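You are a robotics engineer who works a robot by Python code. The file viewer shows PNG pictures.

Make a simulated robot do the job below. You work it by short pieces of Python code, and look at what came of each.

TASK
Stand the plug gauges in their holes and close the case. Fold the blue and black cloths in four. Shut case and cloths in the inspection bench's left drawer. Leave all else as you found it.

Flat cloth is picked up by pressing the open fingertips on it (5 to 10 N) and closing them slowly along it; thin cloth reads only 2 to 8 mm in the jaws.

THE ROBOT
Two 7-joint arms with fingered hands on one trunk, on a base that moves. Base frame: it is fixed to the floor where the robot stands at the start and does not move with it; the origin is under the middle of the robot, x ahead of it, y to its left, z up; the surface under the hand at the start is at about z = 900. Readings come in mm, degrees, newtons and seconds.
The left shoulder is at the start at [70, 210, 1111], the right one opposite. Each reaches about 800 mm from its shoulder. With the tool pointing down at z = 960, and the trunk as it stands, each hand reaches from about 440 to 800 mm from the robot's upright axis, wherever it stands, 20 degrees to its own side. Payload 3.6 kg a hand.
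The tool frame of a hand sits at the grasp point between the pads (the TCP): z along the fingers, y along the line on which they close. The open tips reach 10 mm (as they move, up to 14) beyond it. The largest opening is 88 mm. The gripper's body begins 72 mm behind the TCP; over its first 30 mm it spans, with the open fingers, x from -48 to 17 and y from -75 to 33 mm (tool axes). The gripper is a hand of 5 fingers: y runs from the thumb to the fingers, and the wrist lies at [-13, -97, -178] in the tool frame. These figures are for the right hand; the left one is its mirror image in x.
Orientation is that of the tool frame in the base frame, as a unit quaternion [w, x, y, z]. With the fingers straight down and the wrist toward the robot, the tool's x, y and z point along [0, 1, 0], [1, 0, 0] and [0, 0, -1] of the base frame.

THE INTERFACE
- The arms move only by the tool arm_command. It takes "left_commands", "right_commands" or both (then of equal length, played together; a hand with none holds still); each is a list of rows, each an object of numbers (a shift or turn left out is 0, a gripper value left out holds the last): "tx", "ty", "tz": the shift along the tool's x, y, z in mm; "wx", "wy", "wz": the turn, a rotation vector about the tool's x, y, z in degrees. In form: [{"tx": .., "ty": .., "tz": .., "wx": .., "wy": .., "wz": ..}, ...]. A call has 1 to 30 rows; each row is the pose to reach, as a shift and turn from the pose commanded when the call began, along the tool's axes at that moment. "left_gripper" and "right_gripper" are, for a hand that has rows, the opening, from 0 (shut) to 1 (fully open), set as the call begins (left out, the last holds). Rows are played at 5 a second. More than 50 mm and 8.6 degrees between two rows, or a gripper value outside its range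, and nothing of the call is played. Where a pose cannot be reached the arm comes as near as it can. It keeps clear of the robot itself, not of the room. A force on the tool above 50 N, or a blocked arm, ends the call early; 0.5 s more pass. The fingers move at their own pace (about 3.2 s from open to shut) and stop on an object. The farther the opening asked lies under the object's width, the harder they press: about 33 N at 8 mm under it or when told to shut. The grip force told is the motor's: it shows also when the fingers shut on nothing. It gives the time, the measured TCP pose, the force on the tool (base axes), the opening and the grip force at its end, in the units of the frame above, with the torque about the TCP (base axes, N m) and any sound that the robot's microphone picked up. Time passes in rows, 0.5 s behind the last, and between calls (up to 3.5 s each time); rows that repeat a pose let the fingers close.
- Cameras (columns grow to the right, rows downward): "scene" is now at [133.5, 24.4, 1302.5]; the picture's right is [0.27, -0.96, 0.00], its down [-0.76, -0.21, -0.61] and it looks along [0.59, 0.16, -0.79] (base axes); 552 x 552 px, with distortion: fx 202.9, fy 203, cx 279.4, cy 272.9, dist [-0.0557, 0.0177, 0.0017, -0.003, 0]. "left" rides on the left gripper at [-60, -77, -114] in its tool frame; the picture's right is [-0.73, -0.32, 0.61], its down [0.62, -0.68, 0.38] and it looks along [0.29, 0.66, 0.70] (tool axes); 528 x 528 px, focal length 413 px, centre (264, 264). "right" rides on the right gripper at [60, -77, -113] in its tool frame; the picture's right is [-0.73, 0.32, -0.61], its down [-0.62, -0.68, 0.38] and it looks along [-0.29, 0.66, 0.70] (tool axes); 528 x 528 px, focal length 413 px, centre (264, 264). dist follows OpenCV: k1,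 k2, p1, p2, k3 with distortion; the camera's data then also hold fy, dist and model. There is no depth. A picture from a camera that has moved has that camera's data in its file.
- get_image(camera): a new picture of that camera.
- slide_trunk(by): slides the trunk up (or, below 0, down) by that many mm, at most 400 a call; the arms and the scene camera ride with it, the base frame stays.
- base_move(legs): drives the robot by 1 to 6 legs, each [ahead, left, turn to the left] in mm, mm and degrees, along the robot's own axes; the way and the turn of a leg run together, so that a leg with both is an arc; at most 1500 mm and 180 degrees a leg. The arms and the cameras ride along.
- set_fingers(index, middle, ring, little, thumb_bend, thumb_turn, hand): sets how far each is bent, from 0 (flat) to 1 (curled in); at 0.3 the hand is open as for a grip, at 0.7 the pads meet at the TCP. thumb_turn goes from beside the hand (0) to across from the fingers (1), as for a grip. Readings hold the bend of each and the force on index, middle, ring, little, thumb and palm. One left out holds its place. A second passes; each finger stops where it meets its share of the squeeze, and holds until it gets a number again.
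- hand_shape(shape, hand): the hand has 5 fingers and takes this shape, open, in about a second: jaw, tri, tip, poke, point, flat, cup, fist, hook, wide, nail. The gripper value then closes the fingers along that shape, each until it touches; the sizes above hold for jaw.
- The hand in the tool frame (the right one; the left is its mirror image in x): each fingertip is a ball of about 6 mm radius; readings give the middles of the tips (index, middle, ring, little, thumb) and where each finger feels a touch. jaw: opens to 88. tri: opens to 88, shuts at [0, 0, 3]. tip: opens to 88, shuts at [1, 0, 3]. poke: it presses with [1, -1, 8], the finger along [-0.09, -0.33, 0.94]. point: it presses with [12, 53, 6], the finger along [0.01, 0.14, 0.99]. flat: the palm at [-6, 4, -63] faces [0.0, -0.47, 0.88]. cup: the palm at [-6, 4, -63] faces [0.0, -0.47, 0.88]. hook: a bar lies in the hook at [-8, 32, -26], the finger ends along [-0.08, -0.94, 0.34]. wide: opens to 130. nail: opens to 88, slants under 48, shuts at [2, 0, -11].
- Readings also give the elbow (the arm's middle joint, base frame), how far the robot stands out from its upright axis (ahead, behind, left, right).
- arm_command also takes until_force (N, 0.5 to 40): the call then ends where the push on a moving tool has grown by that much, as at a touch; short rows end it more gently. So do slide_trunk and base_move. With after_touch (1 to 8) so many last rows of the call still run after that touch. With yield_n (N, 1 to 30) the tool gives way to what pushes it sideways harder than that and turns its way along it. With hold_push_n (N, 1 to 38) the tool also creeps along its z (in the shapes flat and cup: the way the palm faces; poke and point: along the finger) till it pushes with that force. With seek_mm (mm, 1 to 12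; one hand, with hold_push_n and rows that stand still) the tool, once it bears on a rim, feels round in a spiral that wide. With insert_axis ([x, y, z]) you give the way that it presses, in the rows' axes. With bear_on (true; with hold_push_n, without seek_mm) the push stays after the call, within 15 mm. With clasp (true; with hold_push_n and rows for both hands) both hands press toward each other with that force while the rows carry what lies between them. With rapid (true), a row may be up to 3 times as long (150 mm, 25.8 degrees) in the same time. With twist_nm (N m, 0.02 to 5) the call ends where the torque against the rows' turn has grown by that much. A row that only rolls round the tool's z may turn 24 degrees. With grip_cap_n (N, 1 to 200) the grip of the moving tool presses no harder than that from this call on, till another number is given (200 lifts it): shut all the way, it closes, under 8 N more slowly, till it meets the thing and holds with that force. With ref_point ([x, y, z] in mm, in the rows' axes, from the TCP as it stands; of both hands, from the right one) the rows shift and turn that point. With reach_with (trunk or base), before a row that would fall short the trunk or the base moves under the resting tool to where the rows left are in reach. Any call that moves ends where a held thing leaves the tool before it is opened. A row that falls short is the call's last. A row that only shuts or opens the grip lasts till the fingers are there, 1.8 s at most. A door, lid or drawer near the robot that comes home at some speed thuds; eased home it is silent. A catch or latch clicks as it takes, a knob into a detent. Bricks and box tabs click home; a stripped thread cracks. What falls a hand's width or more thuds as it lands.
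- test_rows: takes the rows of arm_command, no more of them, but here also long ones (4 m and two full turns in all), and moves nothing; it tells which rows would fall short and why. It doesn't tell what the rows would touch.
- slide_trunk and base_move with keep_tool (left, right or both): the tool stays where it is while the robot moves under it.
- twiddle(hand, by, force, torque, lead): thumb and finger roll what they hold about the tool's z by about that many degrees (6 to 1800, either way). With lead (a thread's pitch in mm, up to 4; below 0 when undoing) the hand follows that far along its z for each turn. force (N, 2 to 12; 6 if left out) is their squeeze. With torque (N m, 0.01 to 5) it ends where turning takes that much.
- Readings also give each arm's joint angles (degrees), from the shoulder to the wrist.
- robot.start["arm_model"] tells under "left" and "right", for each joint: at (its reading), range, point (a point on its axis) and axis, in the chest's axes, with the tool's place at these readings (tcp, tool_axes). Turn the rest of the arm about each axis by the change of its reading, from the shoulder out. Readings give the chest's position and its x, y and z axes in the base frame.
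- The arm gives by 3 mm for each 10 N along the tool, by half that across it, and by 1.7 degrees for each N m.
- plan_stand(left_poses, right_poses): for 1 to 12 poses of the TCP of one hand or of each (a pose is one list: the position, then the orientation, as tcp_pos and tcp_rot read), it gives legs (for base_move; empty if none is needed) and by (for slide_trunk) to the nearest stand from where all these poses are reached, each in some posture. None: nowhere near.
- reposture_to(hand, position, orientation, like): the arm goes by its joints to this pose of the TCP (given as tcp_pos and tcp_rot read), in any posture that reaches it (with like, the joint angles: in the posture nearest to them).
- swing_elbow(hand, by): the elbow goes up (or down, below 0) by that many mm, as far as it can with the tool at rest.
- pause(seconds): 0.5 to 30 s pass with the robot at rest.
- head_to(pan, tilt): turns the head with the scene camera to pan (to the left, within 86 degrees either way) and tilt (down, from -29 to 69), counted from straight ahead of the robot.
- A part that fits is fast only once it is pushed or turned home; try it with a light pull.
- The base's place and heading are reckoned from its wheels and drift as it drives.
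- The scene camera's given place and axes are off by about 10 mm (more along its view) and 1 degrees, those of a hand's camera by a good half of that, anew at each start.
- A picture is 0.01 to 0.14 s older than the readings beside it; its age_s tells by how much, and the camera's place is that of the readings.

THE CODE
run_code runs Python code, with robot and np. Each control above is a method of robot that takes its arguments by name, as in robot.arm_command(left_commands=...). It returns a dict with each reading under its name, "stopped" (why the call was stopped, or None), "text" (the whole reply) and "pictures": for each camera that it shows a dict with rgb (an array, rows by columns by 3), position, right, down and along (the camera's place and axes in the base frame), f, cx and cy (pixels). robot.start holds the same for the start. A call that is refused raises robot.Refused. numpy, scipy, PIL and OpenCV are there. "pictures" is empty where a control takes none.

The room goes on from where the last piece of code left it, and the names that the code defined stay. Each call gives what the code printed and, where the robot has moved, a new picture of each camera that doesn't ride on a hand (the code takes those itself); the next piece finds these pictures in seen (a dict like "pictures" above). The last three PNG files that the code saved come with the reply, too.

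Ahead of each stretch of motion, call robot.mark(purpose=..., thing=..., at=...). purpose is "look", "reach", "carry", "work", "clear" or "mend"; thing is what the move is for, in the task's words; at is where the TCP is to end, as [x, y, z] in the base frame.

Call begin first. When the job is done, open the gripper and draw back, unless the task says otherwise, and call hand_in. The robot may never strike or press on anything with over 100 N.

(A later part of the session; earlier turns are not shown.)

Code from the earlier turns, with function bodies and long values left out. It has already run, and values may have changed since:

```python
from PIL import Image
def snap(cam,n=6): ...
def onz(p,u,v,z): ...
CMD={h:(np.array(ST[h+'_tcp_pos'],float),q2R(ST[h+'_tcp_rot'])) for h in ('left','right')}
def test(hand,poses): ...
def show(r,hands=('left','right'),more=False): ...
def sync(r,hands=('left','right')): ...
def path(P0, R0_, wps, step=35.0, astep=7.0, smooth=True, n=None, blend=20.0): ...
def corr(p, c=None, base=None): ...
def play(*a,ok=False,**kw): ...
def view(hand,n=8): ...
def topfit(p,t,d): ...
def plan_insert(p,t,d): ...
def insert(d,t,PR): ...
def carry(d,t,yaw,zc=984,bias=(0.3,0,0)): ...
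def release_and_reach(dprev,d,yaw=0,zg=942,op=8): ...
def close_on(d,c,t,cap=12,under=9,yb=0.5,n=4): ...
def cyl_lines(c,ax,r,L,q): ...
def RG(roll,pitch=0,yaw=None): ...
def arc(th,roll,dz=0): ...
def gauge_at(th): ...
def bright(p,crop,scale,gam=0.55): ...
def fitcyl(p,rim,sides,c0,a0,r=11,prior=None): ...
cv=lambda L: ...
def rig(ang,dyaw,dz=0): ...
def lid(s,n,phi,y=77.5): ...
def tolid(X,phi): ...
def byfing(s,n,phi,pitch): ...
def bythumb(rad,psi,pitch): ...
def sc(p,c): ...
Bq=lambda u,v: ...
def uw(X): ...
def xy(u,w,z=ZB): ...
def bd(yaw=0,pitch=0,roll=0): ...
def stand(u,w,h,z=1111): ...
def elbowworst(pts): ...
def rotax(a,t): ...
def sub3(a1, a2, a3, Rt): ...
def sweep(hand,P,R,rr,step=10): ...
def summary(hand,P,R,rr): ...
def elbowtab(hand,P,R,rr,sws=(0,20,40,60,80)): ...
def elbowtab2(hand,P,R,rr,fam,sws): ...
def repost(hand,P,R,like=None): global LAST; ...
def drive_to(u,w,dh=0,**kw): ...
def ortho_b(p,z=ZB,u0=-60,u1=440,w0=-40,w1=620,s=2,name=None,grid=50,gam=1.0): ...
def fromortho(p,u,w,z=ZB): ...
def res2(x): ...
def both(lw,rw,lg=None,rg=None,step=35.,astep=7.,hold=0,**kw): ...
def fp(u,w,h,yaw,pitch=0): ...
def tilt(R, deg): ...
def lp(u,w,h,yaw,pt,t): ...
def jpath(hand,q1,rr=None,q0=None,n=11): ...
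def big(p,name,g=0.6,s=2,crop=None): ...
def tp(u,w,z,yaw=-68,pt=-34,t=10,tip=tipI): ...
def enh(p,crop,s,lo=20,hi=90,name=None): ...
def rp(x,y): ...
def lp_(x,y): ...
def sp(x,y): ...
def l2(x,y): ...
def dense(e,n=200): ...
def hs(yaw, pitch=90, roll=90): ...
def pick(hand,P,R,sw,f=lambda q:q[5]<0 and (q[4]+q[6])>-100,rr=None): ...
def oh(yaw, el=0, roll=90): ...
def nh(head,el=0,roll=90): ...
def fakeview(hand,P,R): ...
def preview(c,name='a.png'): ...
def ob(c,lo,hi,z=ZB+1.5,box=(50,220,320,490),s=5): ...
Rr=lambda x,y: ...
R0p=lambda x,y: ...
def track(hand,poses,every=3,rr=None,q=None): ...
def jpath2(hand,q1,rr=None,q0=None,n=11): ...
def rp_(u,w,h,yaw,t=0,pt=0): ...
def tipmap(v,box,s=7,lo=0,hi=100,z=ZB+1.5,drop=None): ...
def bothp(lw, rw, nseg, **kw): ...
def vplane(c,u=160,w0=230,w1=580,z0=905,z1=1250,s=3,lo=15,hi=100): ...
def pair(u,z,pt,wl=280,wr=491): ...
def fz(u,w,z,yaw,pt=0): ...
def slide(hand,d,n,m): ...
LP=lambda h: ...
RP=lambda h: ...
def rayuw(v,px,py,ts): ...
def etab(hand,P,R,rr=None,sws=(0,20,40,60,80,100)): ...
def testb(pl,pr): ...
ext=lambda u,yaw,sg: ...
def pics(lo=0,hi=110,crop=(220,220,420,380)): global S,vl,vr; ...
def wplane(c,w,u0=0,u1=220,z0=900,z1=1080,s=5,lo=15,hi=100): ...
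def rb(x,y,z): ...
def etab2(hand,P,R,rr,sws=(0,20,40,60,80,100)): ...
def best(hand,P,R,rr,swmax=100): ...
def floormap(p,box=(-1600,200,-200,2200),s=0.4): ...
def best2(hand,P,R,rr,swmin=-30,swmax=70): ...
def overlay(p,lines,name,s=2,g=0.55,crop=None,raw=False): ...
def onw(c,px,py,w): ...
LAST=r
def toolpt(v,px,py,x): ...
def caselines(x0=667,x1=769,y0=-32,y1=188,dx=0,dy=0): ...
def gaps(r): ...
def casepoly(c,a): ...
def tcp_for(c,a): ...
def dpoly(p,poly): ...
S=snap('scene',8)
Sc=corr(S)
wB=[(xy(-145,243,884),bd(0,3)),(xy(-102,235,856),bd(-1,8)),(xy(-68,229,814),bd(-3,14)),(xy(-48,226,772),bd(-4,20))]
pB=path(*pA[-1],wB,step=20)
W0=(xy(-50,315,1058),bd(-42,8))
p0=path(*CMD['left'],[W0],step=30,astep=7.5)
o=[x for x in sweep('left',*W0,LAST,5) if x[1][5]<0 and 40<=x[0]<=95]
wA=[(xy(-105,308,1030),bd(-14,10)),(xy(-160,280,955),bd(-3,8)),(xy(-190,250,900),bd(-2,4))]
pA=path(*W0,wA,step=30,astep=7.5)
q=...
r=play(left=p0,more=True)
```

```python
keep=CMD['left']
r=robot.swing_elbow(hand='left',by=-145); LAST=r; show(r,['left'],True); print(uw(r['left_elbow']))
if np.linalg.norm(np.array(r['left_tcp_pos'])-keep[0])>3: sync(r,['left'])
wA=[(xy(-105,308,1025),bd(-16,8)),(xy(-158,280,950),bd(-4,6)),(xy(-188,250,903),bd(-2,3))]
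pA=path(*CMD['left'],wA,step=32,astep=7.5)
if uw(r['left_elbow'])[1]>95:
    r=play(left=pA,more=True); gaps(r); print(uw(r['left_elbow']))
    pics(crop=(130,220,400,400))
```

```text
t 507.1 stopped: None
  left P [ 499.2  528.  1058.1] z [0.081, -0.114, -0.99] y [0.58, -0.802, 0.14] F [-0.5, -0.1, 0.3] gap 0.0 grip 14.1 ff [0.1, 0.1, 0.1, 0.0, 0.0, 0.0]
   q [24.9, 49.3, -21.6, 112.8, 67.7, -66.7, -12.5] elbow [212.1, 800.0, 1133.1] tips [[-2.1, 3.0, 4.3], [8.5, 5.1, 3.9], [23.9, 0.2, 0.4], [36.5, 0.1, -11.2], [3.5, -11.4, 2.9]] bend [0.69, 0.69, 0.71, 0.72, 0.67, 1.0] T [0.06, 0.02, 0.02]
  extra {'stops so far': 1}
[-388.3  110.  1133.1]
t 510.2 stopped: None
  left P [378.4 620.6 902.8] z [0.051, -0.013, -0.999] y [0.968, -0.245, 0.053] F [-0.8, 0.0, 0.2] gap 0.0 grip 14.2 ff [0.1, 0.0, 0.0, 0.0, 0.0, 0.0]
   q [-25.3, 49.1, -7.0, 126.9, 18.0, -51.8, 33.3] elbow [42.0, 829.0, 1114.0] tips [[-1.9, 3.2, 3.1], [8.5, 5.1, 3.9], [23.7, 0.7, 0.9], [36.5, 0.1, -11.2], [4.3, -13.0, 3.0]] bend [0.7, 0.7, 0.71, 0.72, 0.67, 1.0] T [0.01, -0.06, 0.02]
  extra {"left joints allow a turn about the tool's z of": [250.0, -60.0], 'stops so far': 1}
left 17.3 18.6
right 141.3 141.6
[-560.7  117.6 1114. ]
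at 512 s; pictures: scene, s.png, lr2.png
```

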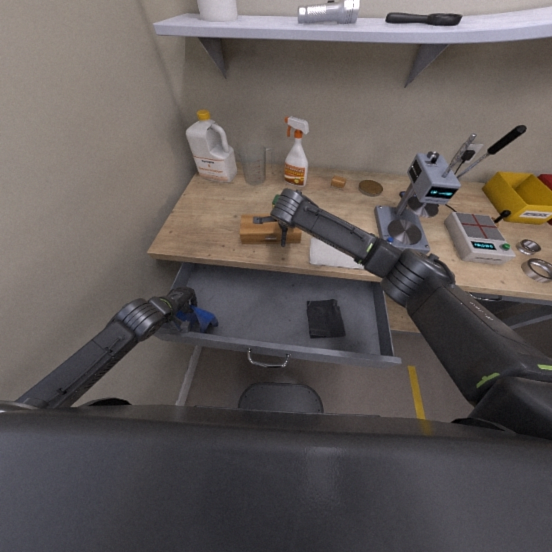

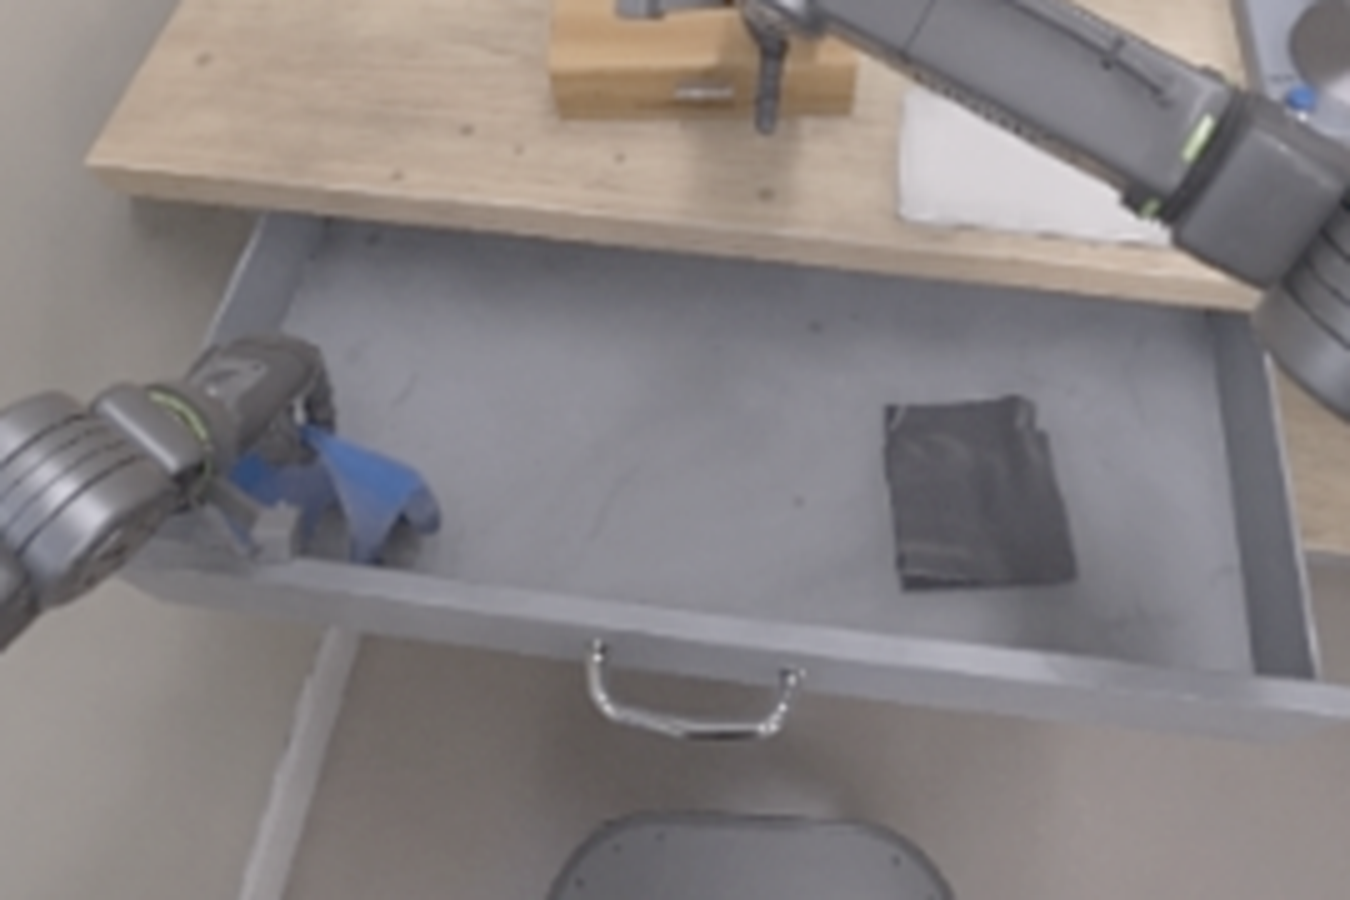

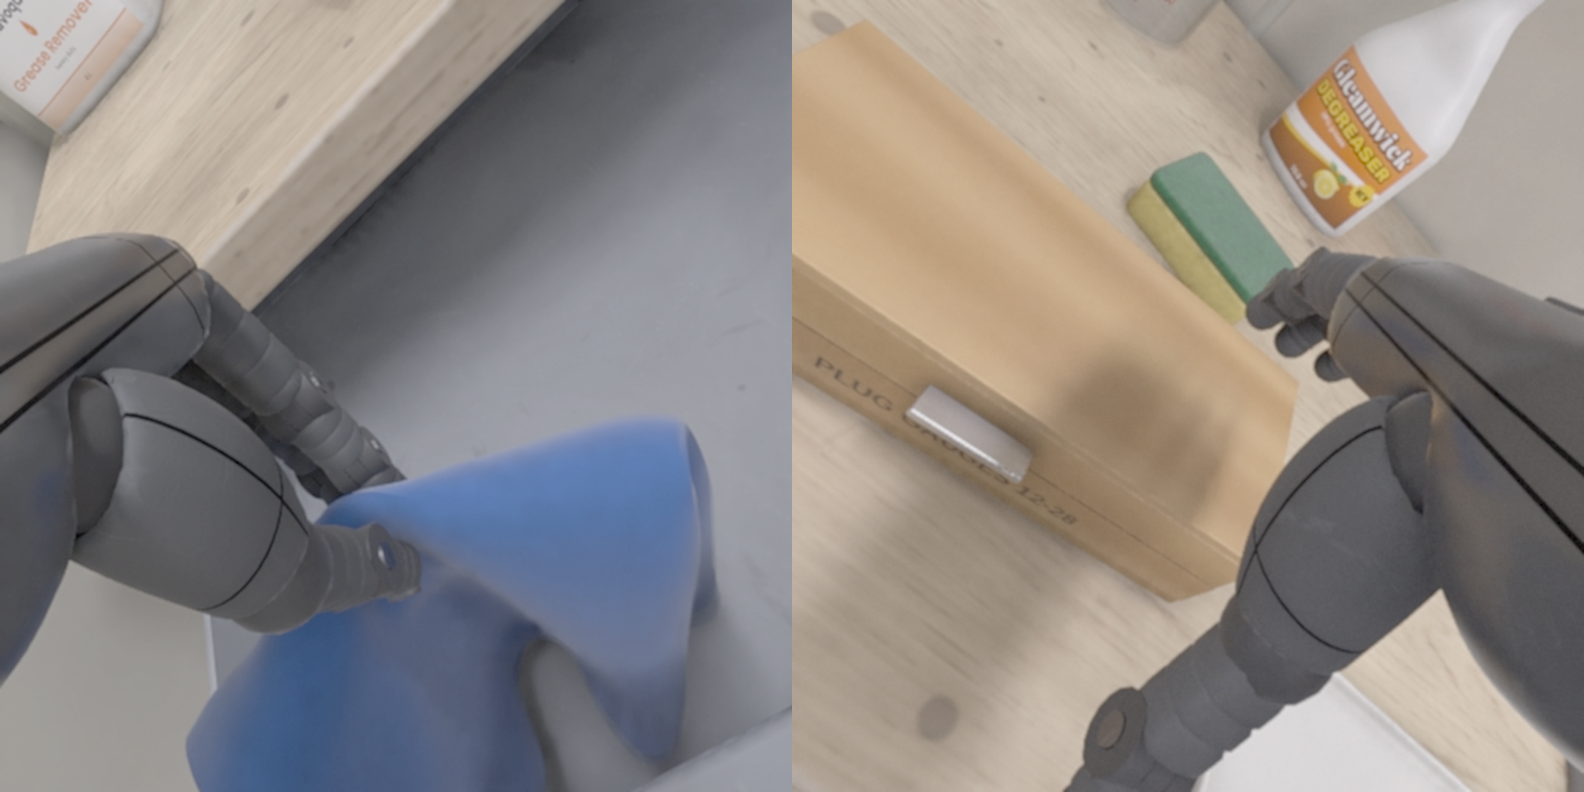

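```python
wB=[(xy(-145,243,880),bd(-1,3)),(xy(-102,236,850),bd(-1,8)),(xy(-69,231,808),bd(-2,14)),(xy(-49,228,772),bd(-3,19))]
pB=path(*CMD['left'],wB,step=20)
r=play(left=pB,more=True); gaps(r); print(uw(r['left_elbow']))
pics(crop=(150,230,300,350))
```

```text
t 514.4 stopped: None
  left P [518.9 612.4 772.7] z [0.314, -0.082, -0.946] y [0.913, -0.246, 0.325] F [-2.5, 0.6, 3.3] gap 0.0 grip 14.1 ff [0.1, 0.1, 0.0, 0.0, 0.0, 0.0]
   q [1.9, 31.2, -22.1, 75.3, 14.2, -12.6, 20.0] elbow [126.0, 736.0, 1043.0] tips [[-2.1, 3.9, 4.1], [8.5, 5.1, 3.9], [23.7, 0.7, 0.9], [36.5, 0.1, -11.2], [4.4, -13.6, 3.0]] bend [0.69, 0.69, 0.71, 0.72, 0.67, 1.0] T [0.02, 0.01, 0.06]
  extra {"left joints allow a turn about the tool's z of": [300.0, -40.0], 'stops so far': 1}
left 18.7 19.2
right 141.3 141.6
[-458.9  190.8 1043. ]
at 515 s; pictures: scene, s.png, lr2.png
```

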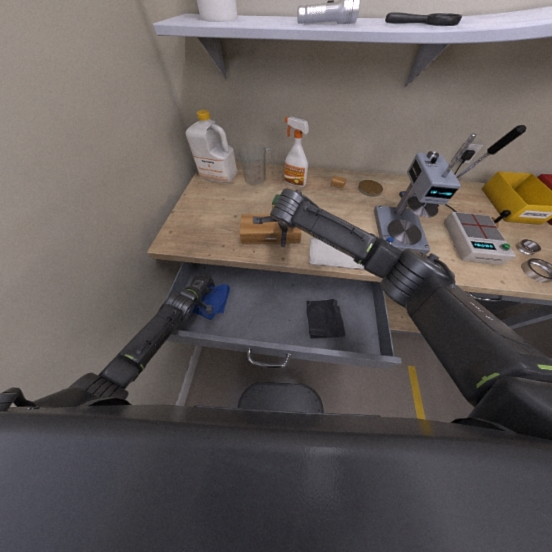

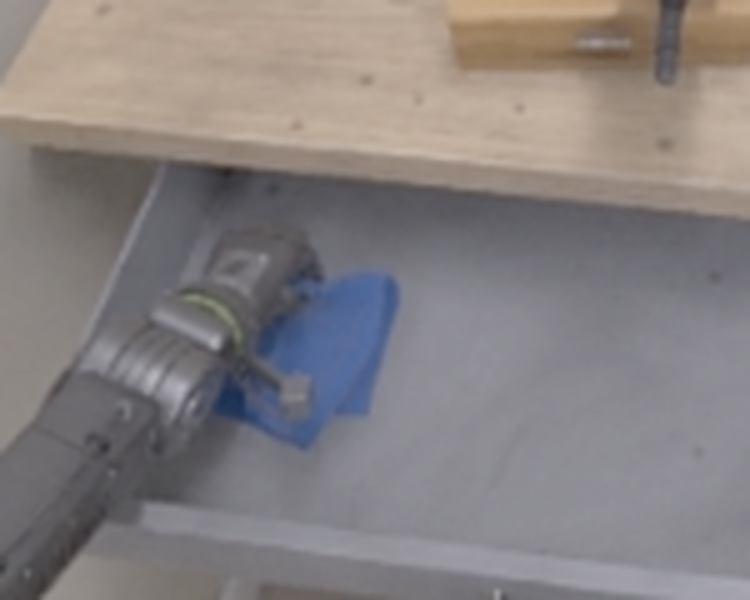

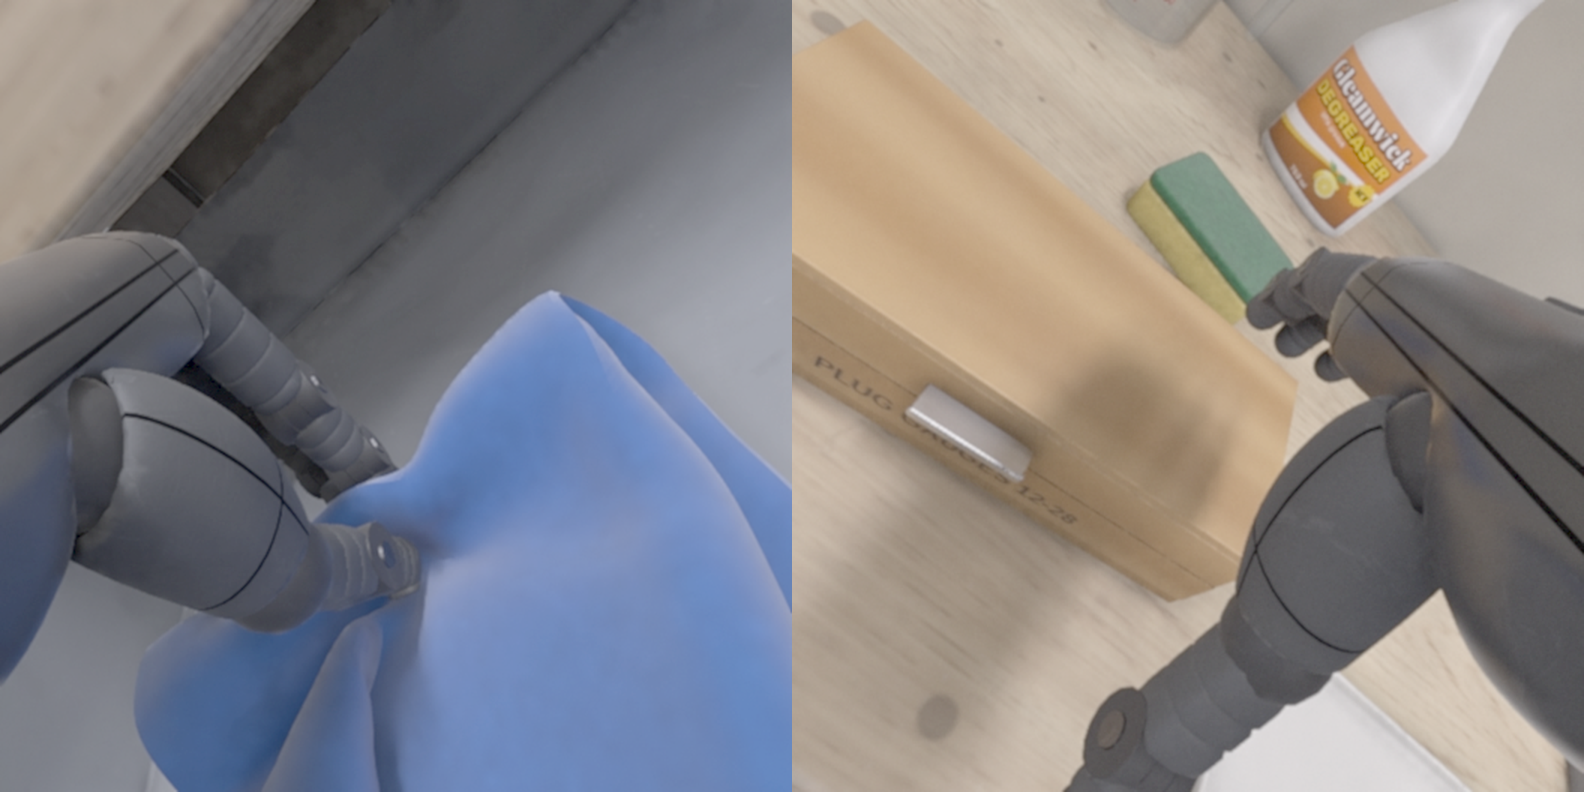

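```python
vl=view('left',6); S=snap('scene',10); Sc=corr(S); Lc=corr(vl)
ob(Sc,0,150,z=758,box=(-260,0,100,380),s=4).save('ob.png')
enh_=np.clip((vl['rgb'].astype(float)-10)/150,0,1)**0.8
Image.fromarray((enh_*255).astype(np.uint8)).resize((1056,1056),Image.LANCZOS).save('l.png')
ob(Lc,0,150,z=762,box=(-200,0,120,340),s=4).save('ob2.png')
```

```text
at 515 s; pictures: ob.png, l.png, ob2.png
```

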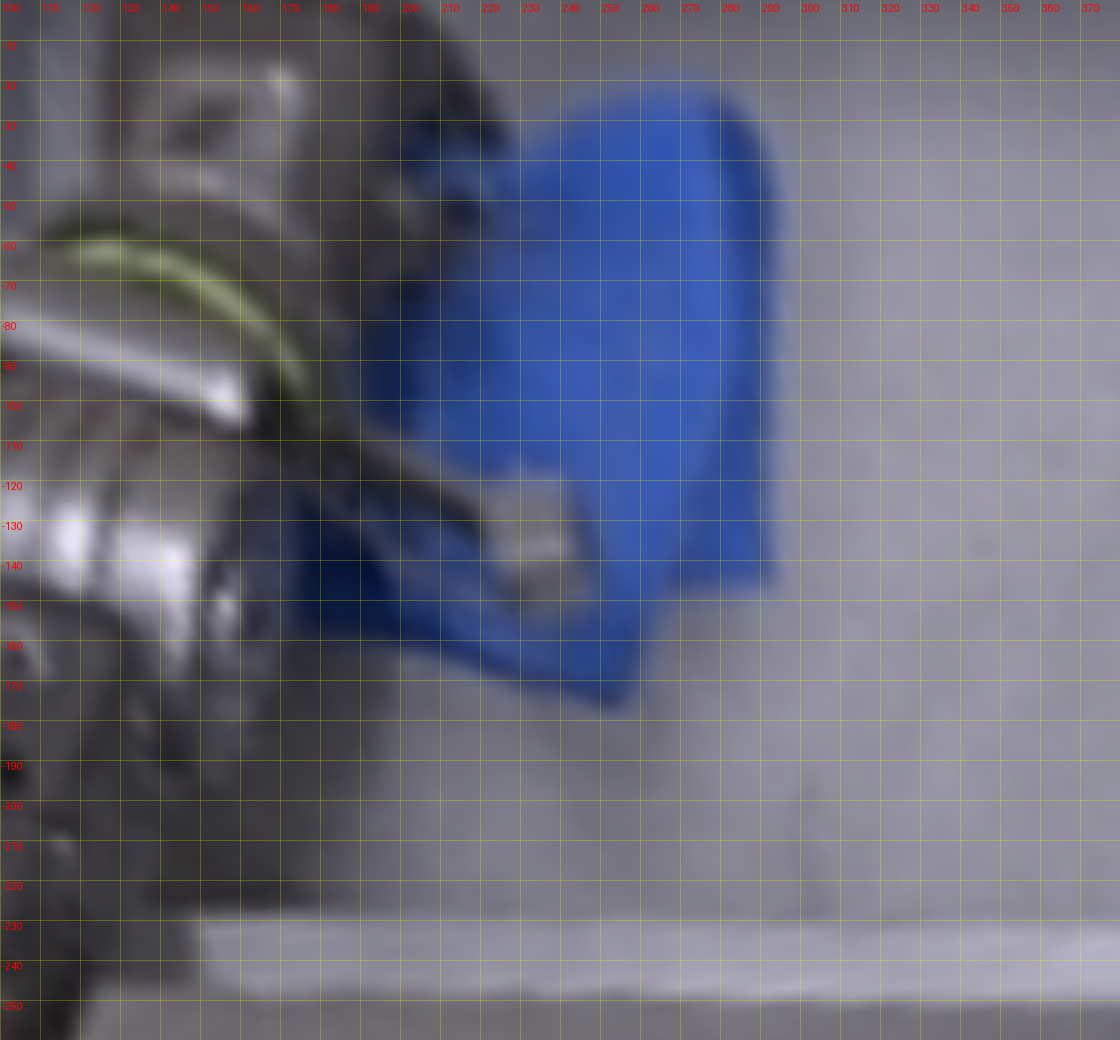

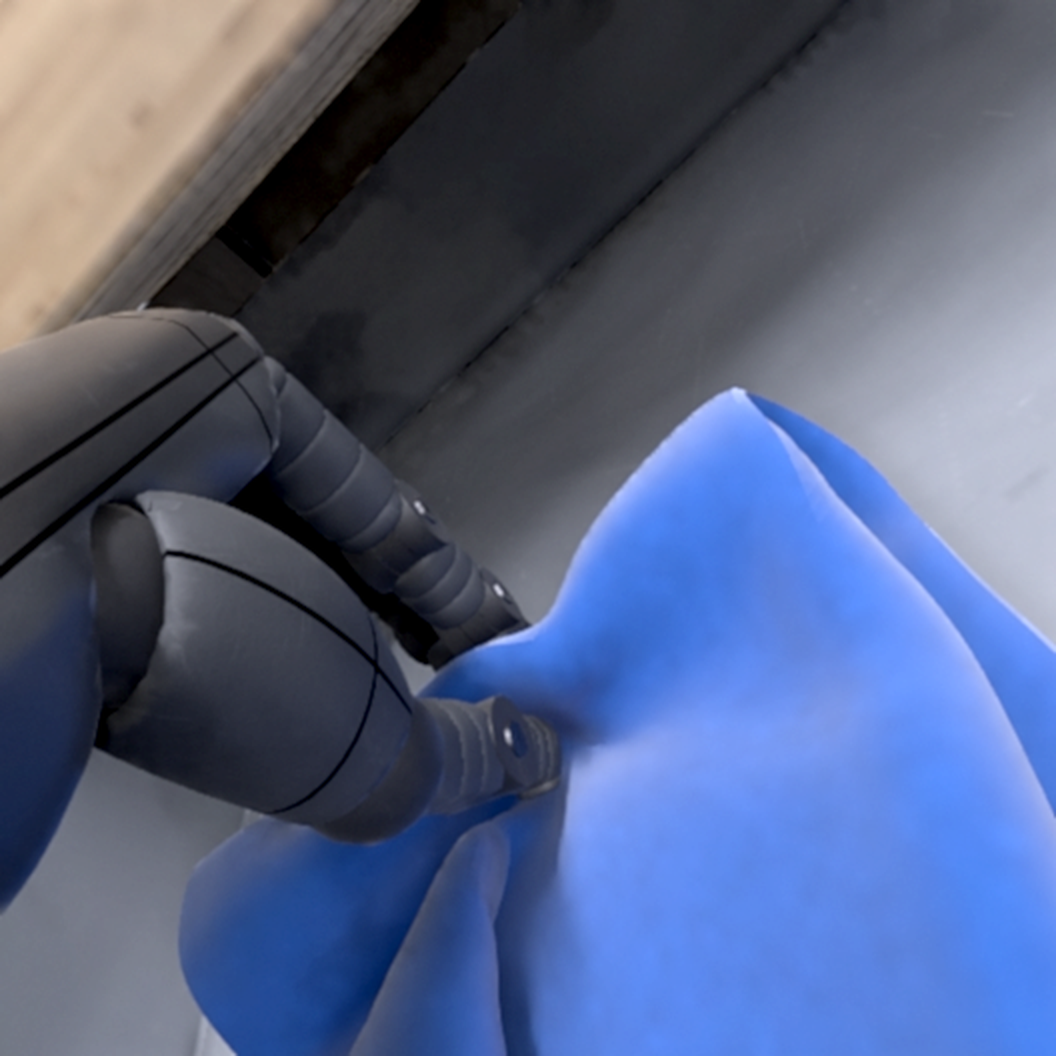

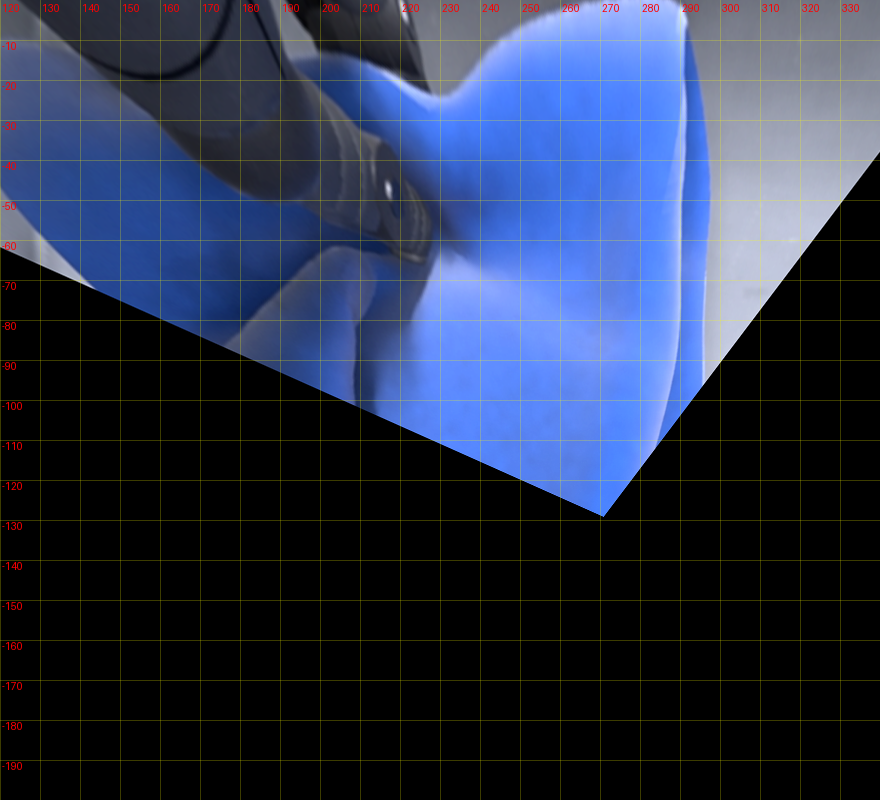

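```python
P,R=CMD['left']
robot.mark(purpose='clear',thing='blue cloth',at=[float(v) for v in xy(-55,275,985)])
ps=[(P+np.array([0,0,z]),R) for z in (2,4,7,11,16,22,30)]
ps+=path(*ps[-1],[(xy(-68,230,845),bd(-3,19)),(xy(-78,250,925),bd(-2,16)),(xy(-55,275,985),bd(0,14))],step=32)
q=track('left',ps,4)
r=play(left=ps,lg=0.45,more=True); print(uw(r['left_elbow']))
pics(crop=(150,230,300,350)); Sc=corr(S)
ob(Sc,0,150,z=758,box=(-260,0,100,380),s=4).save('ob.png')
```

```text
0 [-49. 228. 774.] [2, 32, -23, 75, 15, -12, 20] err 0.0 m 55 elb [-457.  189. 1045.]
4 [-49. 228. 788.] [1, 33, -22, 79, 15, -15, 21] err 0.0 m 56 elb [-462.  184. 1047.]
8 [-67. 230. 842.] [-6, 37, -16, 95, 14, -24, 24] err 0.0 m 49 elb [-493.  164. 1060.]
12 [-69. 260. 949.] [-3, 42, -14, 117, 17, -51, 29] err 0.0 m 27 elb [-483.  144. 1075.]
14 [-55. 275. 985.] [5, 43, -18, 120, 18, -60, 34] err 0.0 m 21 elb [-452.  138. 1083.]
t 518.6 stopped: None
  left P [503.9 568.2 984.6] z [0.235, -0.055, -0.97] y [0.948, -0.206, 0.242] F [-1.0, -0.2, 0.1] gap 40.6 grip 0.1 ff [0.0, 0.1, 0.1, 0.0, 0.0, 0.0]
   q [2.7, 38.4, -13.7, 120.2, 17.5, -61.7, 28.4] elbow [135.0, 770.0, 1067.0] tips [[-5.0, 25.5, 3.4], [9.1, 25.3, 3.0], [23.3, 26.3, -0.4], [36.3, 28.1, -9.6], [-0.2, -27.1, 3.4]] bend [0.52, 0.52, 0.52, 0.52, 0.52, 1.0] T [0.02, -0.04, 0.05]
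  extra {"left joints allow a turn about the tool's z of": [230.0, -30.0], 'stops so far': 1}
[-457.3  155.7 1067. ]
at 519 s; pictures: scene, s.png, lr2.png, ob.png
```

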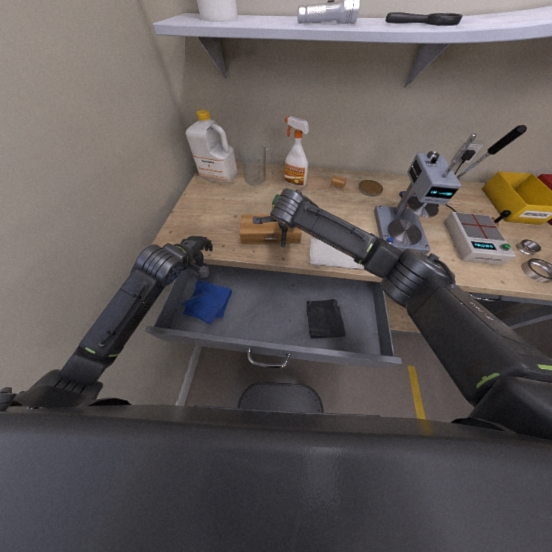

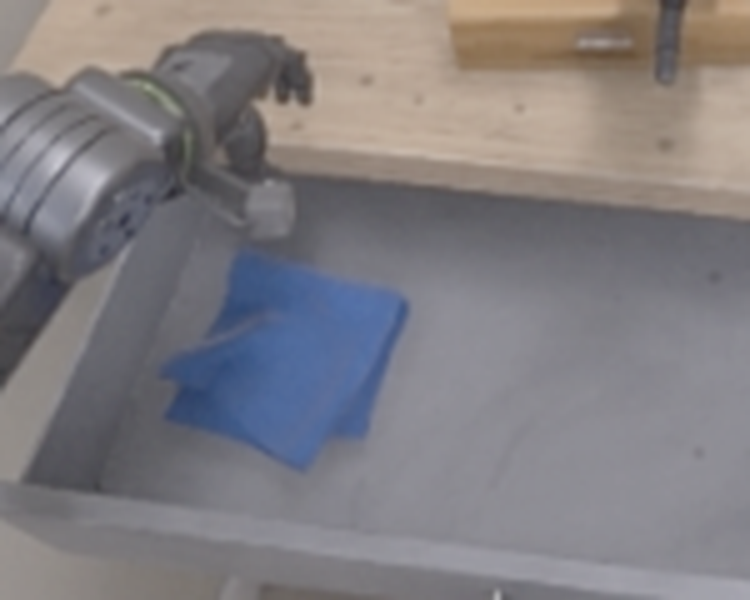

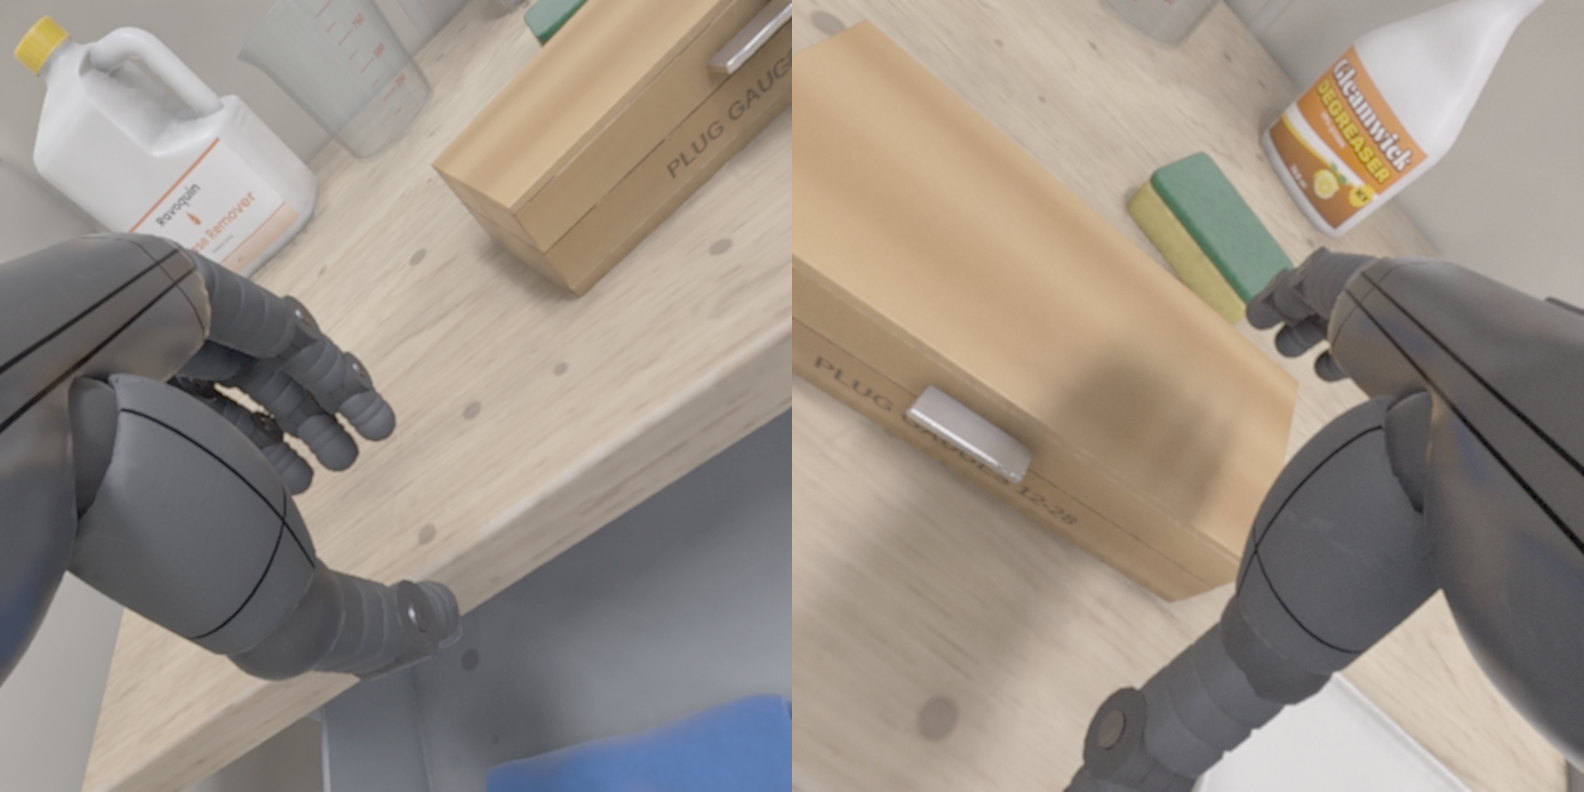

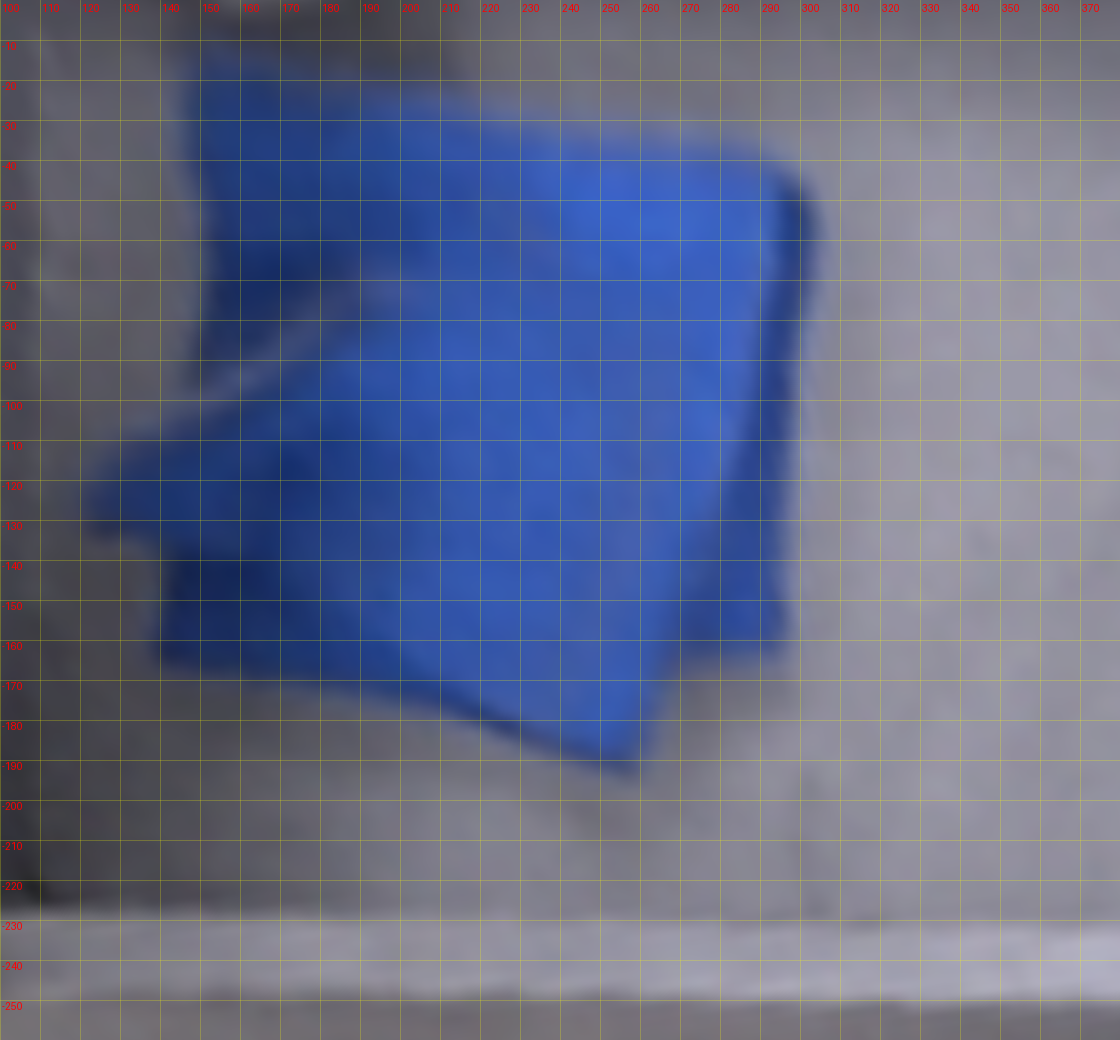

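```python
robot.mark(purpose='mend',thing='blue cloth',at=[float(v) for v in xy(-183,252,762)])
r=robot.hand_shape(shape='tip',hand='left'); LAST=r; show(r,['left'],True)
S=snap('scene',16); Sc=corr(S)
big(S,'s.png',0.5,12,(170,270,250,335))
vl=view('left',4); big(vl,'l.png',0.5,1.5)
vr=view('right',4)
```

```text
t 519.5 stopped: None
  left P [503.8 568.  984.7] z [0.236, -0.055, -0.97] y [0.949, -0.203, 0.242] F [-0.9, 0.1, 0.1] gap 83.2 grip 0.1 ff [0.1, 0.0, 0.0, 0.1, 0.0, 0.1]
   q [2.7, 38.4, -13.6, 120.2, 17.4, -61.7, 28.4] elbow [135.0, 770.0, 1067.0] tips [[0.5, 46.7, 1.8], [6.7, -3.8, -36.7], [21.2, -5.2, -43.0], [31.1, -7.4, -47.8], [-0.1, -49.3, 2.1]] bend [0.31, 0.91, 0.93, 0.92, 0.33, 0.99] T [-0.01, -0.03, 0.02]
  extra {'stops so far': 1}
at 519 s; pictures: scene, s.png, l.png
```

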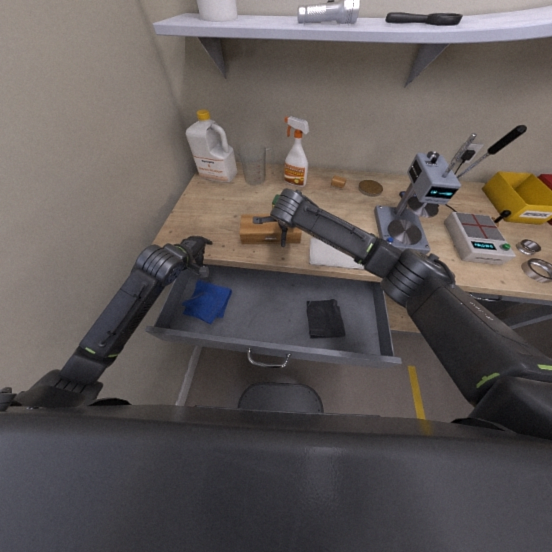

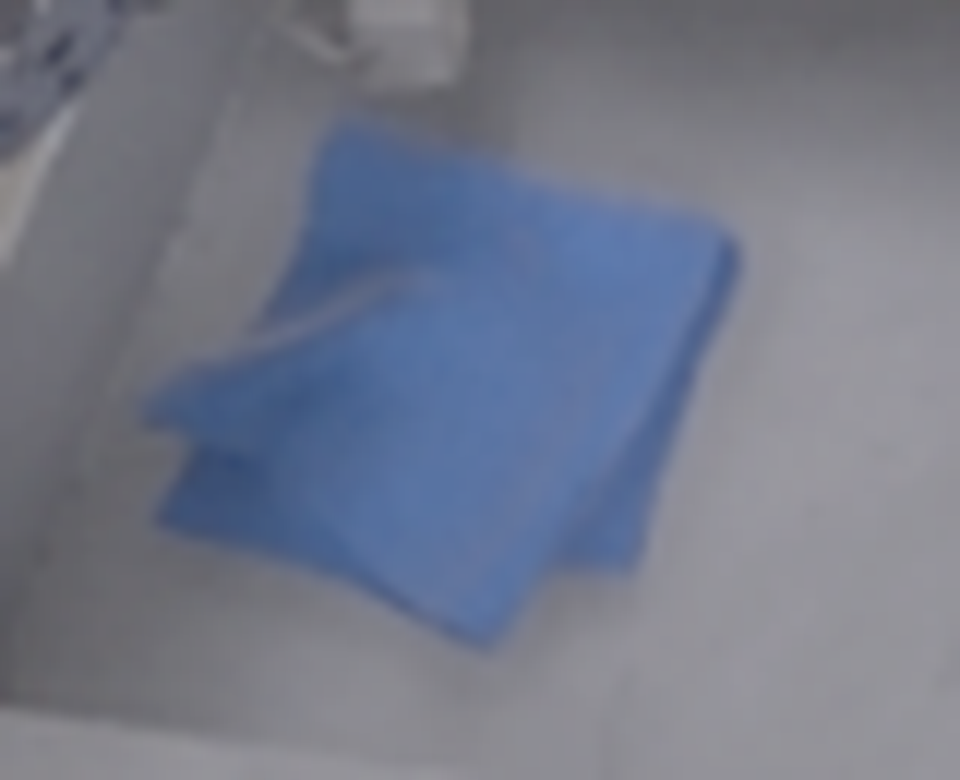

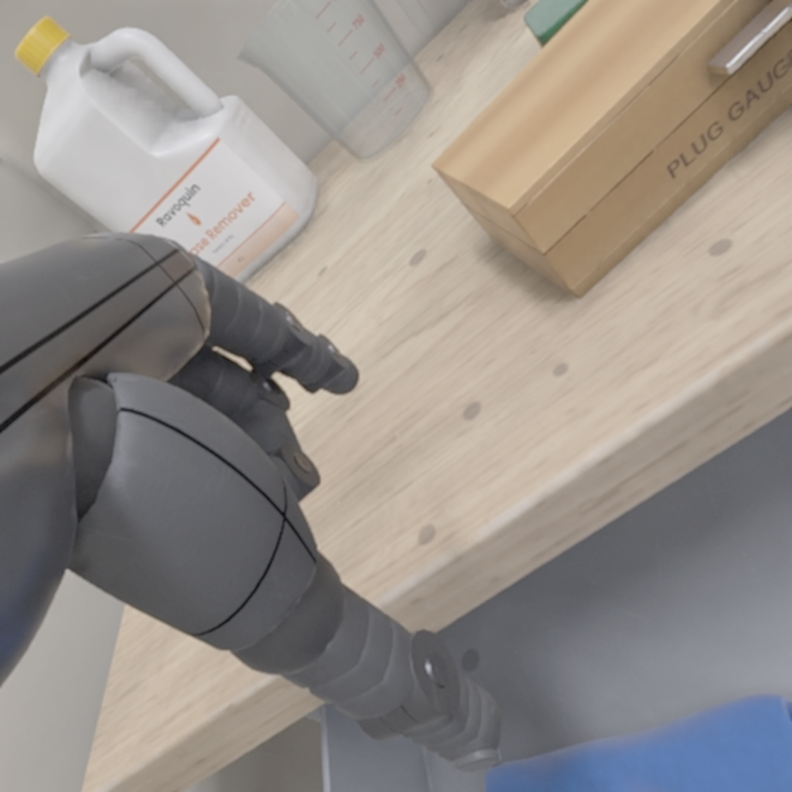

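```python
TH=np.array([-0.1,-49.3,2.1])
def thp(u,w,z,R): return xy(u,w,z)-R@TH,R
Rm=bd(12,12)
wps=[(xy(-90,262,945),bd(5,13)),thp(-176,254,860,Rm),thp(-182,252,800,Rm)]
ps=path(*CMD['left'],wps,step=32)
q=track('left',ps,3)
P,R=thp(-184,252,758,Rm)
for nm,v in (('cam',(-60,-77,-114)),('heel',(20,-75,-102)),('heel2',(48,-75,-72)),('flange',(13,-115,-140)),('wrist',(13,-97,-178)),('index',(0.5,46.7,1.8))):
    print(nm,np.round(uw(P+R@np.array(v,float))))
r=play(left=ps,more=True); print(uw(r['left_elbow']))
pics(crop=(150,230,300,350)); Lc=corr(vl)
ob(Lc,0,150,z=756,box=(-230,0,120,340),s=4).save('ob2.png')
```

```text
0 [-65. 271. 974.] [0, 40, -14, 120, 15, -60, 31] err 0.0 m 21 elb [-467.  151. 1070.]
3 [-112.  252.  905.] [-12, 37, -12, 118, 3, -53, 40] err 0.0 m 26 elb [-521.  163. 1063.]
6 [-134.  242.  825.] [-17, 31, -13, 106, -7, -41, 45] err 0.0 m 38 elb [-542.  192. 1048.]
7 [-135.  242.  812.] [-16, 31, -13, 104, -9, -39, 45] err 0.0 m 40 elb [-542.  196. 1045.]
cam [-222.  321.  866.]
heel [-234.  242.  854.]
heel2 [-234.  213.  825.]
flange [-278.  259.  883.]
wrist [-269.  257.  924.]
index [-92. 232. 778.]
t 521.7 stopped: None
  left P [432.1 617.1 811.9] z [0.211, -0.003, -0.977] y [0.977, -0.003, 0.211] F [-1.1, -0.3, 0.7] gap 81.1 grip 0.1 ff [0.2, 0.1, 0.0, 0.1, 0.0, 0.0]
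   q [-17.4, 26.9, -10.0, 103.9, -7.0, -38.0, 39.8] elbow [34.0, 734.0, 1037.0] tips [[0.6, 48.0, 2.3], [6.9, -3.3, -39.0], [21.0, -6.5, -45.8], [29.9, -6.9, -52.3], [0.9, -50.2, 1.5]] bend [0.31, 0.93, 0.95, 0.96, 0.33, 0.97] T [0.04, -0.01, 0.09]
  extra {"left joints allow a turn about the tool's z of": [50.0, -60.0], 'stops so far': 1}
[-548.4  212.2 1037. ]
at 524 s; pictures: scene, s.png, lr2.png, ob2.png
```

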